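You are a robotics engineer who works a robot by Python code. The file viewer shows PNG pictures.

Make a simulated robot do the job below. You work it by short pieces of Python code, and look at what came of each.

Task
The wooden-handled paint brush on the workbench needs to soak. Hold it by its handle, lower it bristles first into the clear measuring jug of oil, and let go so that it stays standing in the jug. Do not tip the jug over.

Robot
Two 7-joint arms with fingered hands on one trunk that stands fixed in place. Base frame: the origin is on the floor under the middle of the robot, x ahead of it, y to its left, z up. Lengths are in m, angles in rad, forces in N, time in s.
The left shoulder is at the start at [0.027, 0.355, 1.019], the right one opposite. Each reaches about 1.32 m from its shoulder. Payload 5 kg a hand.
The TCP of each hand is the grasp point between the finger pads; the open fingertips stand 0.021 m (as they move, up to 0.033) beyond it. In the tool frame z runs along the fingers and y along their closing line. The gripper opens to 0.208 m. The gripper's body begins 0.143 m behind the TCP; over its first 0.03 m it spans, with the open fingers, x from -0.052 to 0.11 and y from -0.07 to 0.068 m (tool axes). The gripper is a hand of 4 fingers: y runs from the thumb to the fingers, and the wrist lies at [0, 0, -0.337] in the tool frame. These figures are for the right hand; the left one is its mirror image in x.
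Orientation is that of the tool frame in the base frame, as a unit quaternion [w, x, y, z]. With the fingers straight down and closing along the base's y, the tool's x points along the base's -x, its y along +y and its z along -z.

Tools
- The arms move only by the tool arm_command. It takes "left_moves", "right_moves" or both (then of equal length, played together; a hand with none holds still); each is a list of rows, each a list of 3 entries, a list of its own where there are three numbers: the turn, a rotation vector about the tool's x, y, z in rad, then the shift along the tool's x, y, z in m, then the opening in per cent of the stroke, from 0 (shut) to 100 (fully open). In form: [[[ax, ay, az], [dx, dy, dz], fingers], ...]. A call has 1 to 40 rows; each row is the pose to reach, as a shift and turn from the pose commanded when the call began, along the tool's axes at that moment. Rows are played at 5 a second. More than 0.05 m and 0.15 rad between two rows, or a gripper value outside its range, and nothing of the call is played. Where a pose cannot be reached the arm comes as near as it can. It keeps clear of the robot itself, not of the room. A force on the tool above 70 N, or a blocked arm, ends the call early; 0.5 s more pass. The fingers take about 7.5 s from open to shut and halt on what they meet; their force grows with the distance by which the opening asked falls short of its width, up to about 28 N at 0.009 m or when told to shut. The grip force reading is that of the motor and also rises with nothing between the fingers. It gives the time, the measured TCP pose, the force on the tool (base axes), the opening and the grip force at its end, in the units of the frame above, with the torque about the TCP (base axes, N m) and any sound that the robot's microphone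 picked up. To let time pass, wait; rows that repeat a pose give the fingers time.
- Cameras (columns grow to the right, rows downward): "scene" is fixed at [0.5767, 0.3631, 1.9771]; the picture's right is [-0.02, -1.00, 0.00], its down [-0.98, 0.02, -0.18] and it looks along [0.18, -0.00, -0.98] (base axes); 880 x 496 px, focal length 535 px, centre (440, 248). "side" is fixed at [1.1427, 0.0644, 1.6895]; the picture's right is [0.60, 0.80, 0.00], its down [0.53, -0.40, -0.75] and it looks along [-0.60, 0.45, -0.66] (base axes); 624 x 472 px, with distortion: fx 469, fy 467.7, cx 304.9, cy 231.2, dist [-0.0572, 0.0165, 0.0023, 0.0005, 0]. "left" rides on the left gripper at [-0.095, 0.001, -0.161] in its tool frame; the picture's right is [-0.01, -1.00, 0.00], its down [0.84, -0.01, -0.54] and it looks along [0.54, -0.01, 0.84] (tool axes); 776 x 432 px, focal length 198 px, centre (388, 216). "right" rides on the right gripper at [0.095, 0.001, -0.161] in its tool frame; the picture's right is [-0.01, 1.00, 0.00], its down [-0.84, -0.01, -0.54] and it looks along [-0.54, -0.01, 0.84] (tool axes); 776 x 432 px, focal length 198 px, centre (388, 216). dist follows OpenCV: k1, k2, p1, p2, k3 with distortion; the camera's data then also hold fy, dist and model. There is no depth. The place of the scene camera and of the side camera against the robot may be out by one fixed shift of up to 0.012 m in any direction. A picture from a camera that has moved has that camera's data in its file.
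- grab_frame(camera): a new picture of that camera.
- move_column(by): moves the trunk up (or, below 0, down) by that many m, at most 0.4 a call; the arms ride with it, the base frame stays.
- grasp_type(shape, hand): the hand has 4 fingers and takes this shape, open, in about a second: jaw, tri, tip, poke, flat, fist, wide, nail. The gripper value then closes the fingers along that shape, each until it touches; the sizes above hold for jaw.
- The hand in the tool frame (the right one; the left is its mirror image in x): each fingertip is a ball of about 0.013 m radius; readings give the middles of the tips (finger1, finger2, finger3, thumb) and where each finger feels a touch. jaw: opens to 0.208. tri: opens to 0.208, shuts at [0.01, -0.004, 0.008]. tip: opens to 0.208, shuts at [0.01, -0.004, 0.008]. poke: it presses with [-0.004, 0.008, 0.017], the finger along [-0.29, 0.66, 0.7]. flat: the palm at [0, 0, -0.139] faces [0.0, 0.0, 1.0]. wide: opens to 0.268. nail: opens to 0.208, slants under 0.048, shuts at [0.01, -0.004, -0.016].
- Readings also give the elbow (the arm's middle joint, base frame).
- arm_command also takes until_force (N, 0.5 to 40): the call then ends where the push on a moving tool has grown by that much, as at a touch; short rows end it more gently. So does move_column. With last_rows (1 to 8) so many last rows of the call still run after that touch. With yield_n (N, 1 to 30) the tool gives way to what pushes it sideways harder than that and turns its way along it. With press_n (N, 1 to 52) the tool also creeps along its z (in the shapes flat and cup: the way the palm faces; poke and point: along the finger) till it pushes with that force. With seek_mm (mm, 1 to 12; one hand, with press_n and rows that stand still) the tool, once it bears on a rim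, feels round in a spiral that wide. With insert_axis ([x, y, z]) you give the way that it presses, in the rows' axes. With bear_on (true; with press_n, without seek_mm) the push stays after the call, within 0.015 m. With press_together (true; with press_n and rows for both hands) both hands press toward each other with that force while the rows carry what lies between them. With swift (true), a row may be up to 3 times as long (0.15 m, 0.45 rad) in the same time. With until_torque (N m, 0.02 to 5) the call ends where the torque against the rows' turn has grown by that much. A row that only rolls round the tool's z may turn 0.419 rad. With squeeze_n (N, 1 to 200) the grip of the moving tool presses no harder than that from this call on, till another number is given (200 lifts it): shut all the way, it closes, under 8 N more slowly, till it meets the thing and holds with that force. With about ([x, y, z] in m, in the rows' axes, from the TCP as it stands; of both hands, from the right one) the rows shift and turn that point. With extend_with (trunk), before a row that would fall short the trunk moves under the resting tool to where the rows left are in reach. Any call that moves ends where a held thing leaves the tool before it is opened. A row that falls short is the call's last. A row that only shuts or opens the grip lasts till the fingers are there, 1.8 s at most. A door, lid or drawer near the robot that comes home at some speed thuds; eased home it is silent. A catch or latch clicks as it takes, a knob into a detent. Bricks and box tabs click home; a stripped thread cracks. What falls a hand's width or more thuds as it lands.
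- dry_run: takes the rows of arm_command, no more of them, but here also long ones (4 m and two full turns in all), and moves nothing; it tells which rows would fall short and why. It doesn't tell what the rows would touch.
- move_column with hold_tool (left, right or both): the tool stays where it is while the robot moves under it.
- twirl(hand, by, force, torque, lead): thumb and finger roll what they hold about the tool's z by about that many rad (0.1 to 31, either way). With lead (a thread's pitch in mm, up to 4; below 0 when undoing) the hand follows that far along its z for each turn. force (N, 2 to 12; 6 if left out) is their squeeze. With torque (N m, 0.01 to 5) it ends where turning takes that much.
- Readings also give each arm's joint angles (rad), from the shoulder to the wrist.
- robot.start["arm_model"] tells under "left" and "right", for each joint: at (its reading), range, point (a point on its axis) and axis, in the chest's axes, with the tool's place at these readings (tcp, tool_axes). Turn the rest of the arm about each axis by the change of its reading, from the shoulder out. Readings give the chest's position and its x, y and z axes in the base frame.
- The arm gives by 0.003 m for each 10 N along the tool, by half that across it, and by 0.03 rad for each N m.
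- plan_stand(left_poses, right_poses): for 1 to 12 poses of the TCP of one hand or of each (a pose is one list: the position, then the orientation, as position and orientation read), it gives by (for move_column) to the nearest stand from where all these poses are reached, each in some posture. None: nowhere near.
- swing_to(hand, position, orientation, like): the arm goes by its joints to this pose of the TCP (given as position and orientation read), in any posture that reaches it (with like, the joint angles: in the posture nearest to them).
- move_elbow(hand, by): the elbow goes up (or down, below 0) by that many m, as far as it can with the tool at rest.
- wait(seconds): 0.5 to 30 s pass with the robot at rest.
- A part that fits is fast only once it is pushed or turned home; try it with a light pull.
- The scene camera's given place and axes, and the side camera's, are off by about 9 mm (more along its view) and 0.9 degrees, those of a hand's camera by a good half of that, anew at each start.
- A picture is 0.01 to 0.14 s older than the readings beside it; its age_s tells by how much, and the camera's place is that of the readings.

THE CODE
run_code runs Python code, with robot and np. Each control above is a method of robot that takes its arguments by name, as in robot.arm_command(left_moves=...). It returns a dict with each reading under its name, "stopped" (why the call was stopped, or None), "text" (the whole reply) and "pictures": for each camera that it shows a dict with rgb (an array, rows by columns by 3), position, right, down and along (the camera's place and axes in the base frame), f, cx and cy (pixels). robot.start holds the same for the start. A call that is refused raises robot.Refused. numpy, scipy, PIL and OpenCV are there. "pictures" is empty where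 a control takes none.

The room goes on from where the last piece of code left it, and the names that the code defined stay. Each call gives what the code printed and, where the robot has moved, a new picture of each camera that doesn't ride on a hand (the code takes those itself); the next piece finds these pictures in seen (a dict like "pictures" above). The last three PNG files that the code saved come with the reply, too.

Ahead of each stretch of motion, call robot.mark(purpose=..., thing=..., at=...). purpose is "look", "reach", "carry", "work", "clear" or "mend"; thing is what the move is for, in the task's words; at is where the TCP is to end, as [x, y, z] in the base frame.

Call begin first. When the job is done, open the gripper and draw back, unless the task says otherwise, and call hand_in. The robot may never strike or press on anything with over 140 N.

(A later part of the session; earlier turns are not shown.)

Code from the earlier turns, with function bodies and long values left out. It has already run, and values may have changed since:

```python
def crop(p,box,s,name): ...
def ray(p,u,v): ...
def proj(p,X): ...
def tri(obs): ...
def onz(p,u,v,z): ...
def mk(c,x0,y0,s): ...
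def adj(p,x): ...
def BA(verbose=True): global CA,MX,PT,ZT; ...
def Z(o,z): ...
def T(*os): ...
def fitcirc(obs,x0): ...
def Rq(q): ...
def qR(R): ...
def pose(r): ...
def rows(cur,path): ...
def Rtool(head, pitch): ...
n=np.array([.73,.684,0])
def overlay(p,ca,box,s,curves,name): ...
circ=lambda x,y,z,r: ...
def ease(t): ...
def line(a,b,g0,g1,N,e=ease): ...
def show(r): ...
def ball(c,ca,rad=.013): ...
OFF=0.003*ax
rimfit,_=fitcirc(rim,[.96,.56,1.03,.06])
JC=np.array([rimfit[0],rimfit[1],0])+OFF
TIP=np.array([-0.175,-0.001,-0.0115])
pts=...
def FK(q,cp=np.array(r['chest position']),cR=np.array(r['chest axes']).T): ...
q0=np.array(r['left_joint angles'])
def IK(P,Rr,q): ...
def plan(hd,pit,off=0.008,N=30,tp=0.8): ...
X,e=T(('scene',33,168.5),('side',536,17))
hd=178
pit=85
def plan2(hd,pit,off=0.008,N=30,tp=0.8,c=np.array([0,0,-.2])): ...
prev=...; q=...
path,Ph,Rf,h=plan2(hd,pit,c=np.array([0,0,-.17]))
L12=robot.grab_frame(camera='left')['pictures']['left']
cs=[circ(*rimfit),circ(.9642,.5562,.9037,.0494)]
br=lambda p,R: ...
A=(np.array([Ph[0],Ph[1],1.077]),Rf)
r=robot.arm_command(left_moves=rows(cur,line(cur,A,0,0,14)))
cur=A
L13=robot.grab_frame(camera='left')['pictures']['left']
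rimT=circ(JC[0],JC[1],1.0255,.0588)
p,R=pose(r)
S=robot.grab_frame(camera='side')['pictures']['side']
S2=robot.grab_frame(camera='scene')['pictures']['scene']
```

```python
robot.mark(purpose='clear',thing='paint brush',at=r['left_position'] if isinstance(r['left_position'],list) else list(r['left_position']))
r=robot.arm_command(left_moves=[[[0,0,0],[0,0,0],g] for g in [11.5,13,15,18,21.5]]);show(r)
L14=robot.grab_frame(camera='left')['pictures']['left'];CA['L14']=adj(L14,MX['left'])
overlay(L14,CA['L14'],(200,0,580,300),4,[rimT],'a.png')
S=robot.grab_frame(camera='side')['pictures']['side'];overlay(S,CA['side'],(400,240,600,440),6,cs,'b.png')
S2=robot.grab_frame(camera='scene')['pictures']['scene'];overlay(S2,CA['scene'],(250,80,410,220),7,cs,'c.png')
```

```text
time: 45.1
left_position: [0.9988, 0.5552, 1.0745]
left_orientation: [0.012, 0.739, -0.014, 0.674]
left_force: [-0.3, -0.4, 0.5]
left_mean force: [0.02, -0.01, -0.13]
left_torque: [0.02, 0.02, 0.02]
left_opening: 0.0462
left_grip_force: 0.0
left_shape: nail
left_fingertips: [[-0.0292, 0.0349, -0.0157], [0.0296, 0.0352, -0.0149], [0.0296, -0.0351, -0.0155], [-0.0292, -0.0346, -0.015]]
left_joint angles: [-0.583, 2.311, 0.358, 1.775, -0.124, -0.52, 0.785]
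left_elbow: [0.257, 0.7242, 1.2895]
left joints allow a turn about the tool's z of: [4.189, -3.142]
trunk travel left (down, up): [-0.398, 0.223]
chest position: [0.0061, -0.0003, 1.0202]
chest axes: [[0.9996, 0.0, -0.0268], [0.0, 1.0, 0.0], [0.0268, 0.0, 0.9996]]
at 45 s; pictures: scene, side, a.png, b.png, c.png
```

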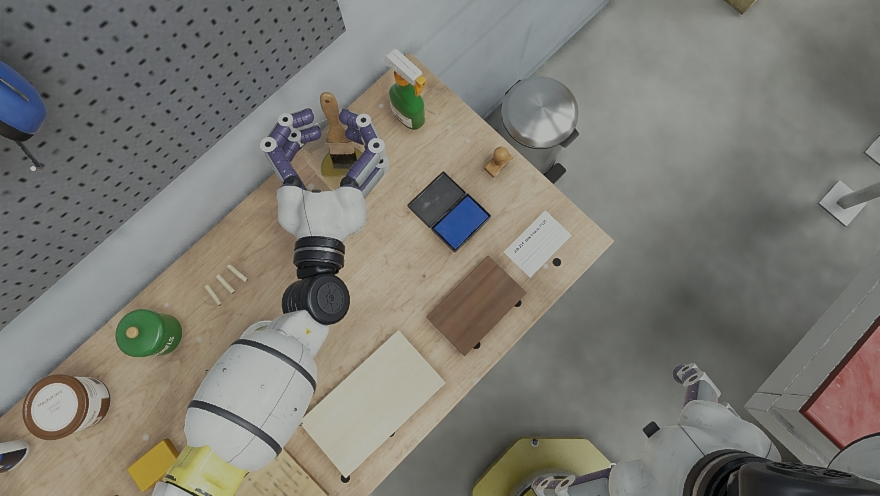

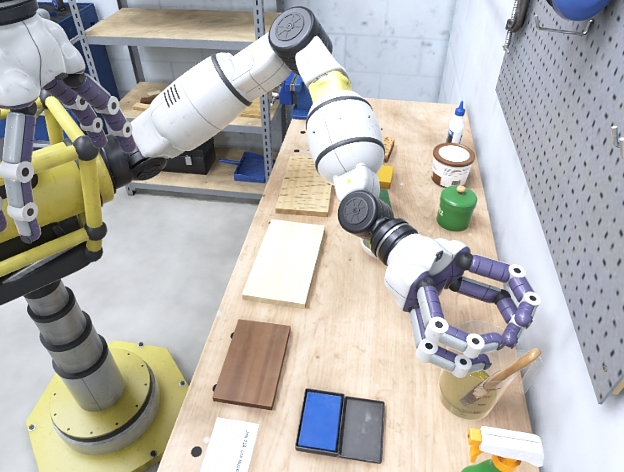

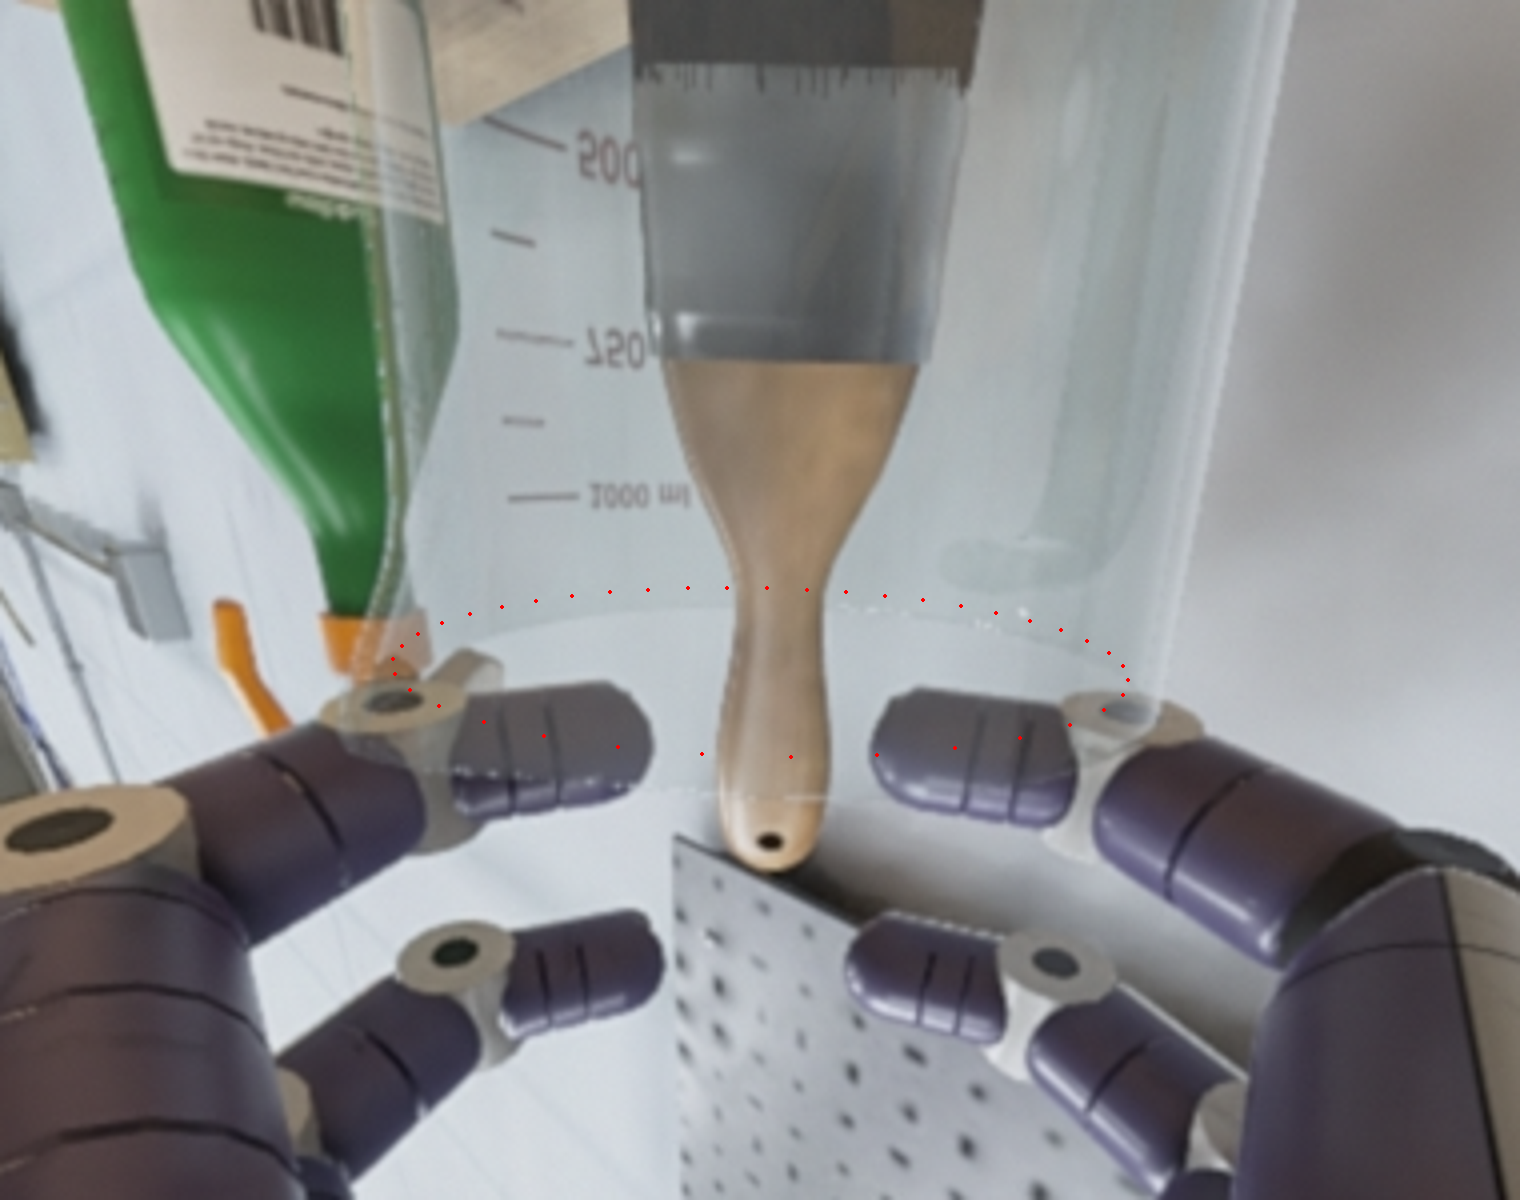

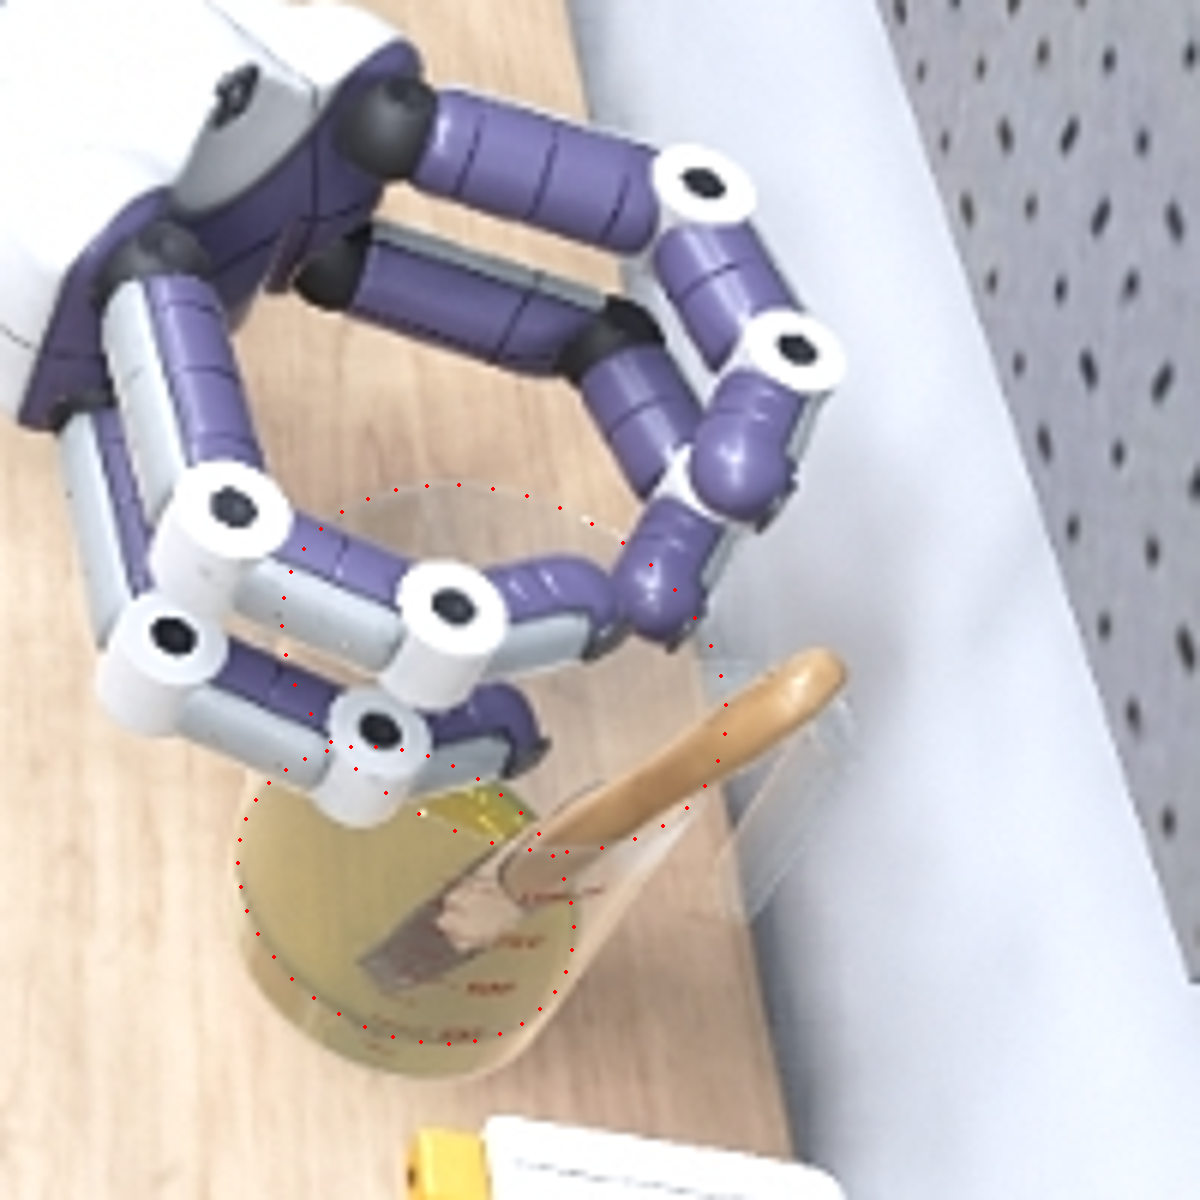

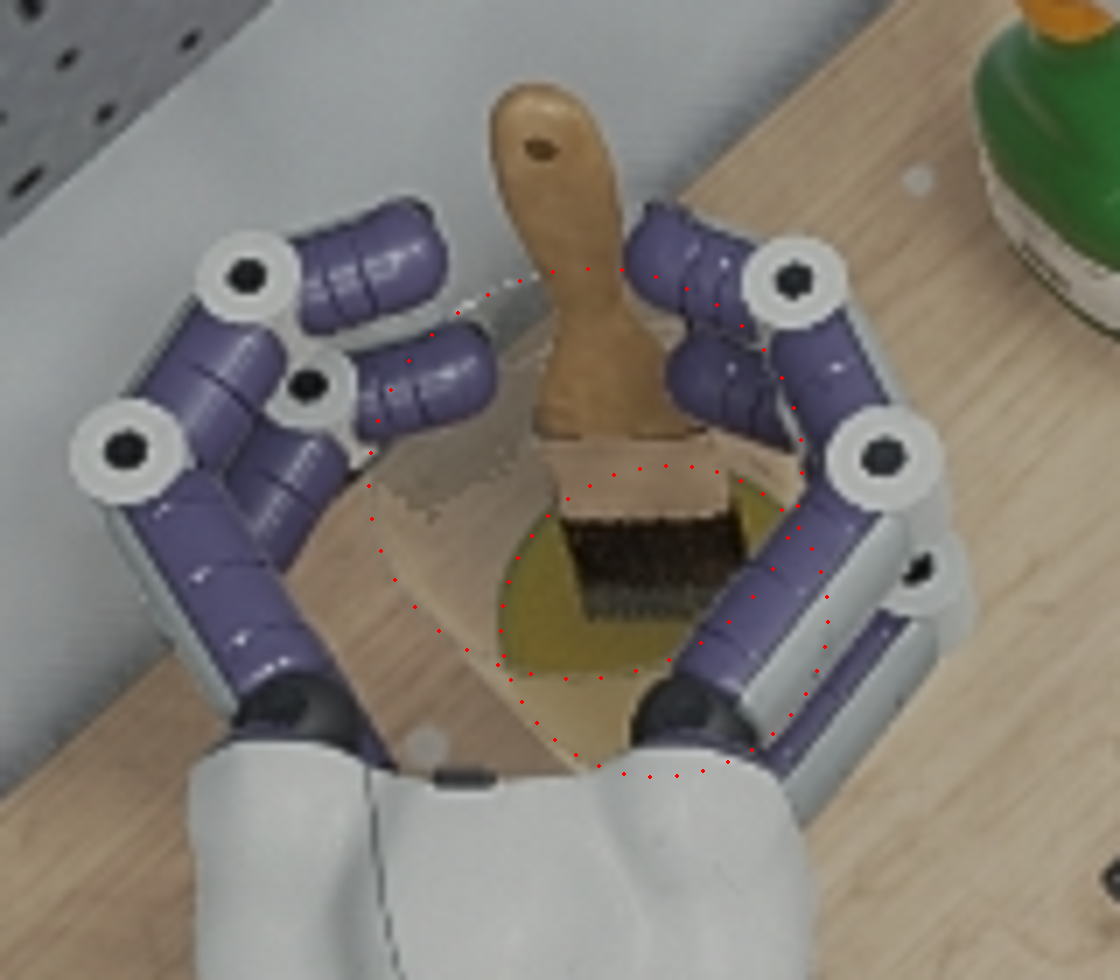

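```python
cur=(cur[0]-[0,0,.002],cur[1])
A=(cur[0]-0.19*h+[0,0,.12],Rf)
path=line(cur,A,21.5,21.5,14)
path=[(p,R,21.5 if i<4 else 21.5+(i-3)*2.8) for i,(p,R,g) in enumerate(path)]
t=robot.dry_run(left_moves=rows(cur,path))['text'];print(t)
if t.startswith('every row'):
    robot.mark(purpose='clear',thing='paint brush',at=A[0].tolist())
    r=robot.arm_command(left_moves=rows(cur,path));show(r);cur=A
L15=robot.grab_frame(camera='left')['pictures']['left'];crop(L15,(0,0,776,432),2,'a.png')
S=robot.grab_frame(camera='side')['pictures']['side'];overlay(S,CA['side'],(400,240,600,440),6,cs,'b.png')
S2=robot.grab_frame(camera='scene')['pictures']['scene'];overlay(S2,CA['scene'],(250,80,410,220),7,cs,'c.png')
```

```text
every row is in reach
left fingertips at the last pose, as now bent (base frame): [[0.79, 0.528, 1.168], [0.797, 0.528, 1.225], [0.799, 0.598, 1.225], [0.794, 0.598, 1.167]]
time: 48.3
left_position: [0.8096, 0.5624, 1.1943]
left_orientation: [0.014, 0.739, -0.015, 0.674]
left_force: [-0.3, -0.6, -0.2]
left_torque: [0.01, -0.02, 0.03]
left_opening: 0.102
left_grip_force: 0.1
left_shape: nail
left_fingertips: [[-0.0285, 0.064, 0.0094], [0.0284, 0.0638, 0.0077], [0.0296, -0.064, 0.0078], [-0.0303, -0.0637, 0.0077]]
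left_joint angles: [0.063, 2.311, -0.021, 2.135, 0.112, -0.452, 0.639]
left_elbow: [0.0524, 0.7314, 1.3644]
left joints allow a turn about the tool's z of: [4.189, -3.316]
trunk travel left (down, up): [-0.398, 0.223]
chest position: [0.007, 0.0003, 1.0212]
chest axes: [[0.9997, 0.0, -0.0264], [0.0, 1.0, 0.0], [0.0264, 0.0, 0.9997]]
at 48 s; pictures: scene, side, a.png, b.png, c.png
```

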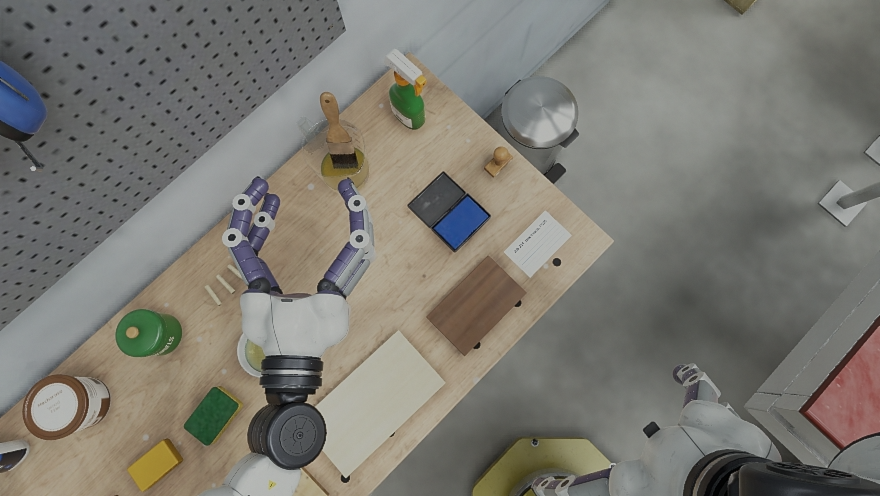

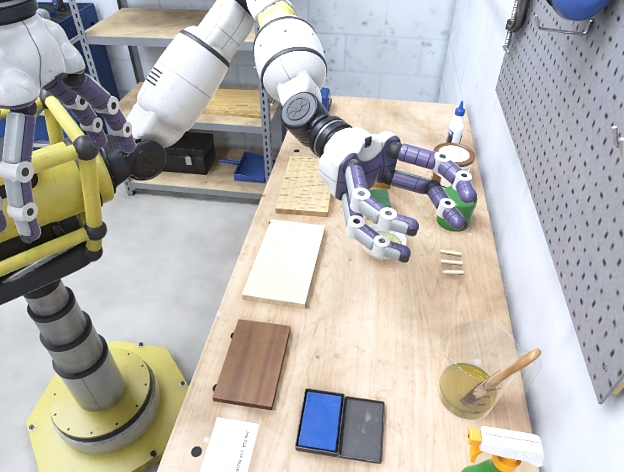

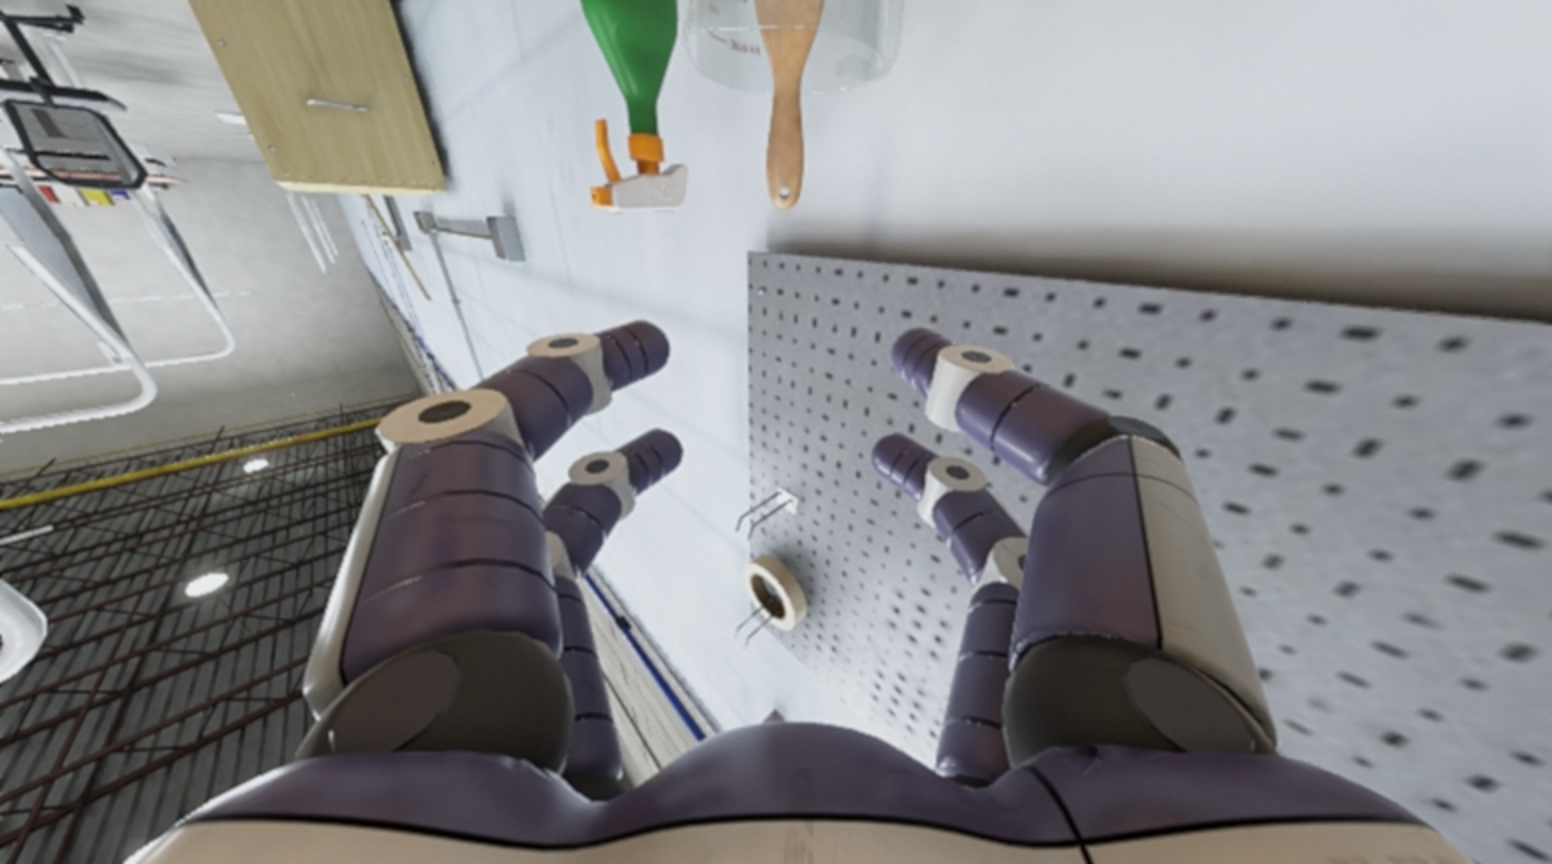

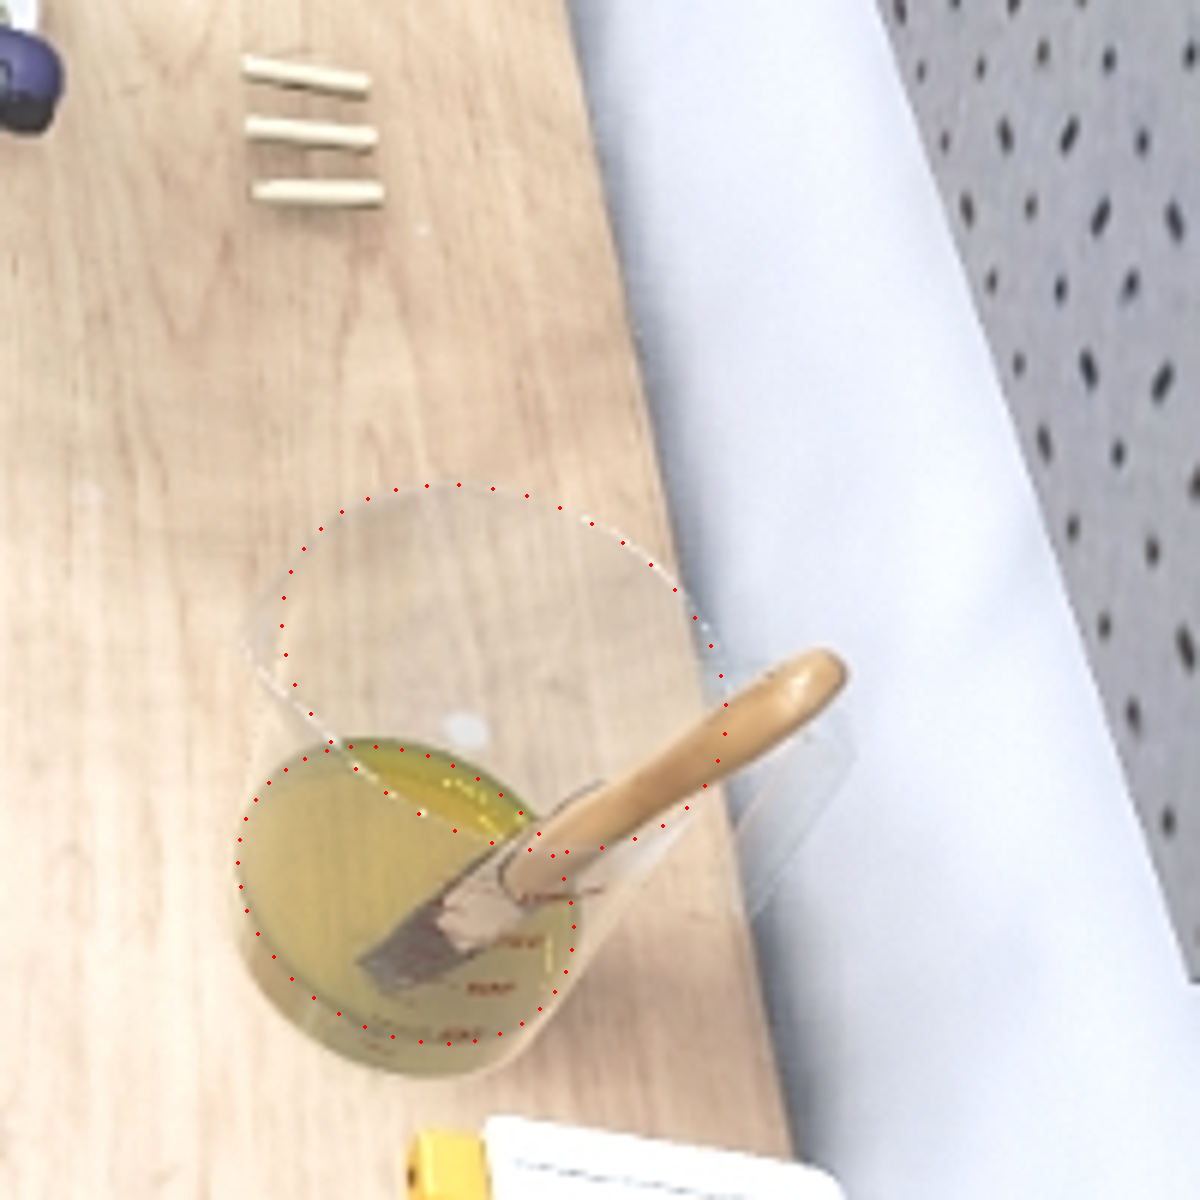

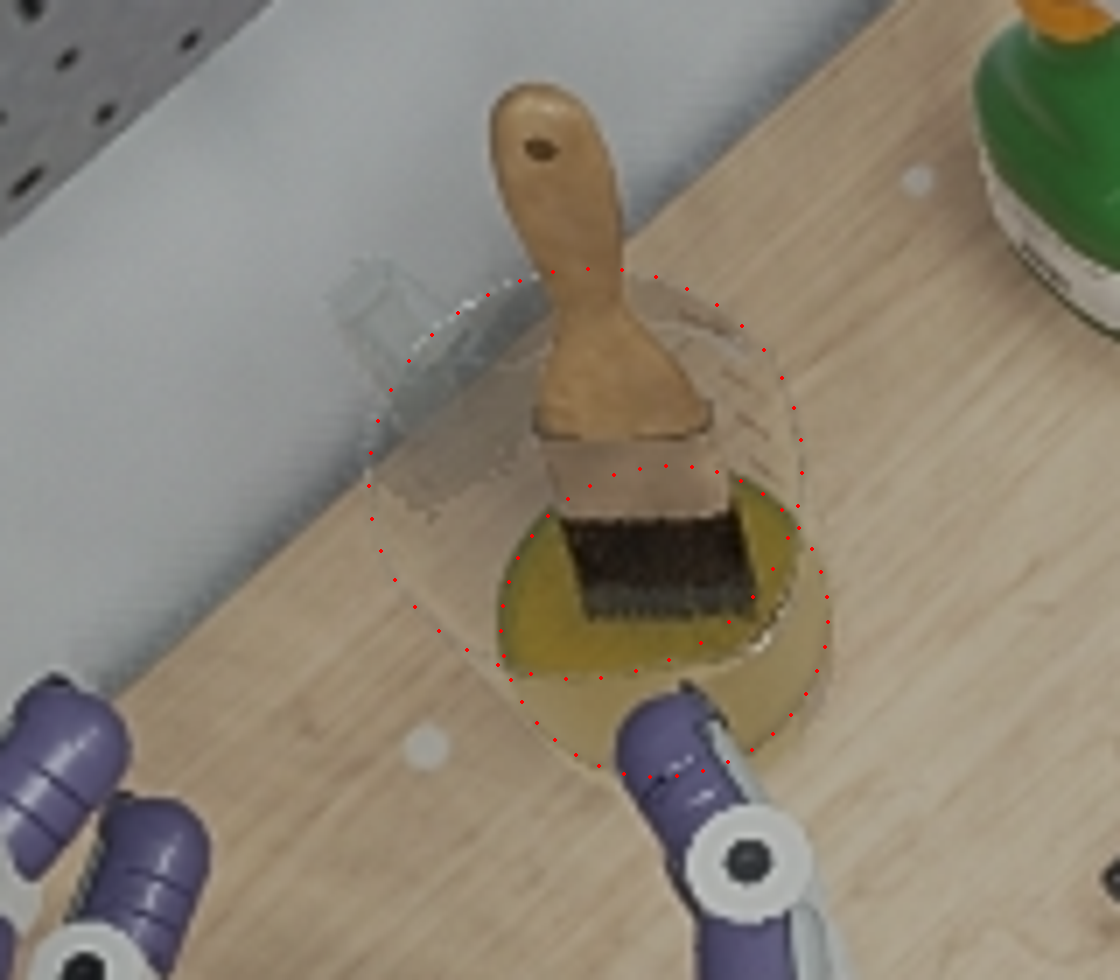

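Request:
hand_in()

```text
Handed in.
```

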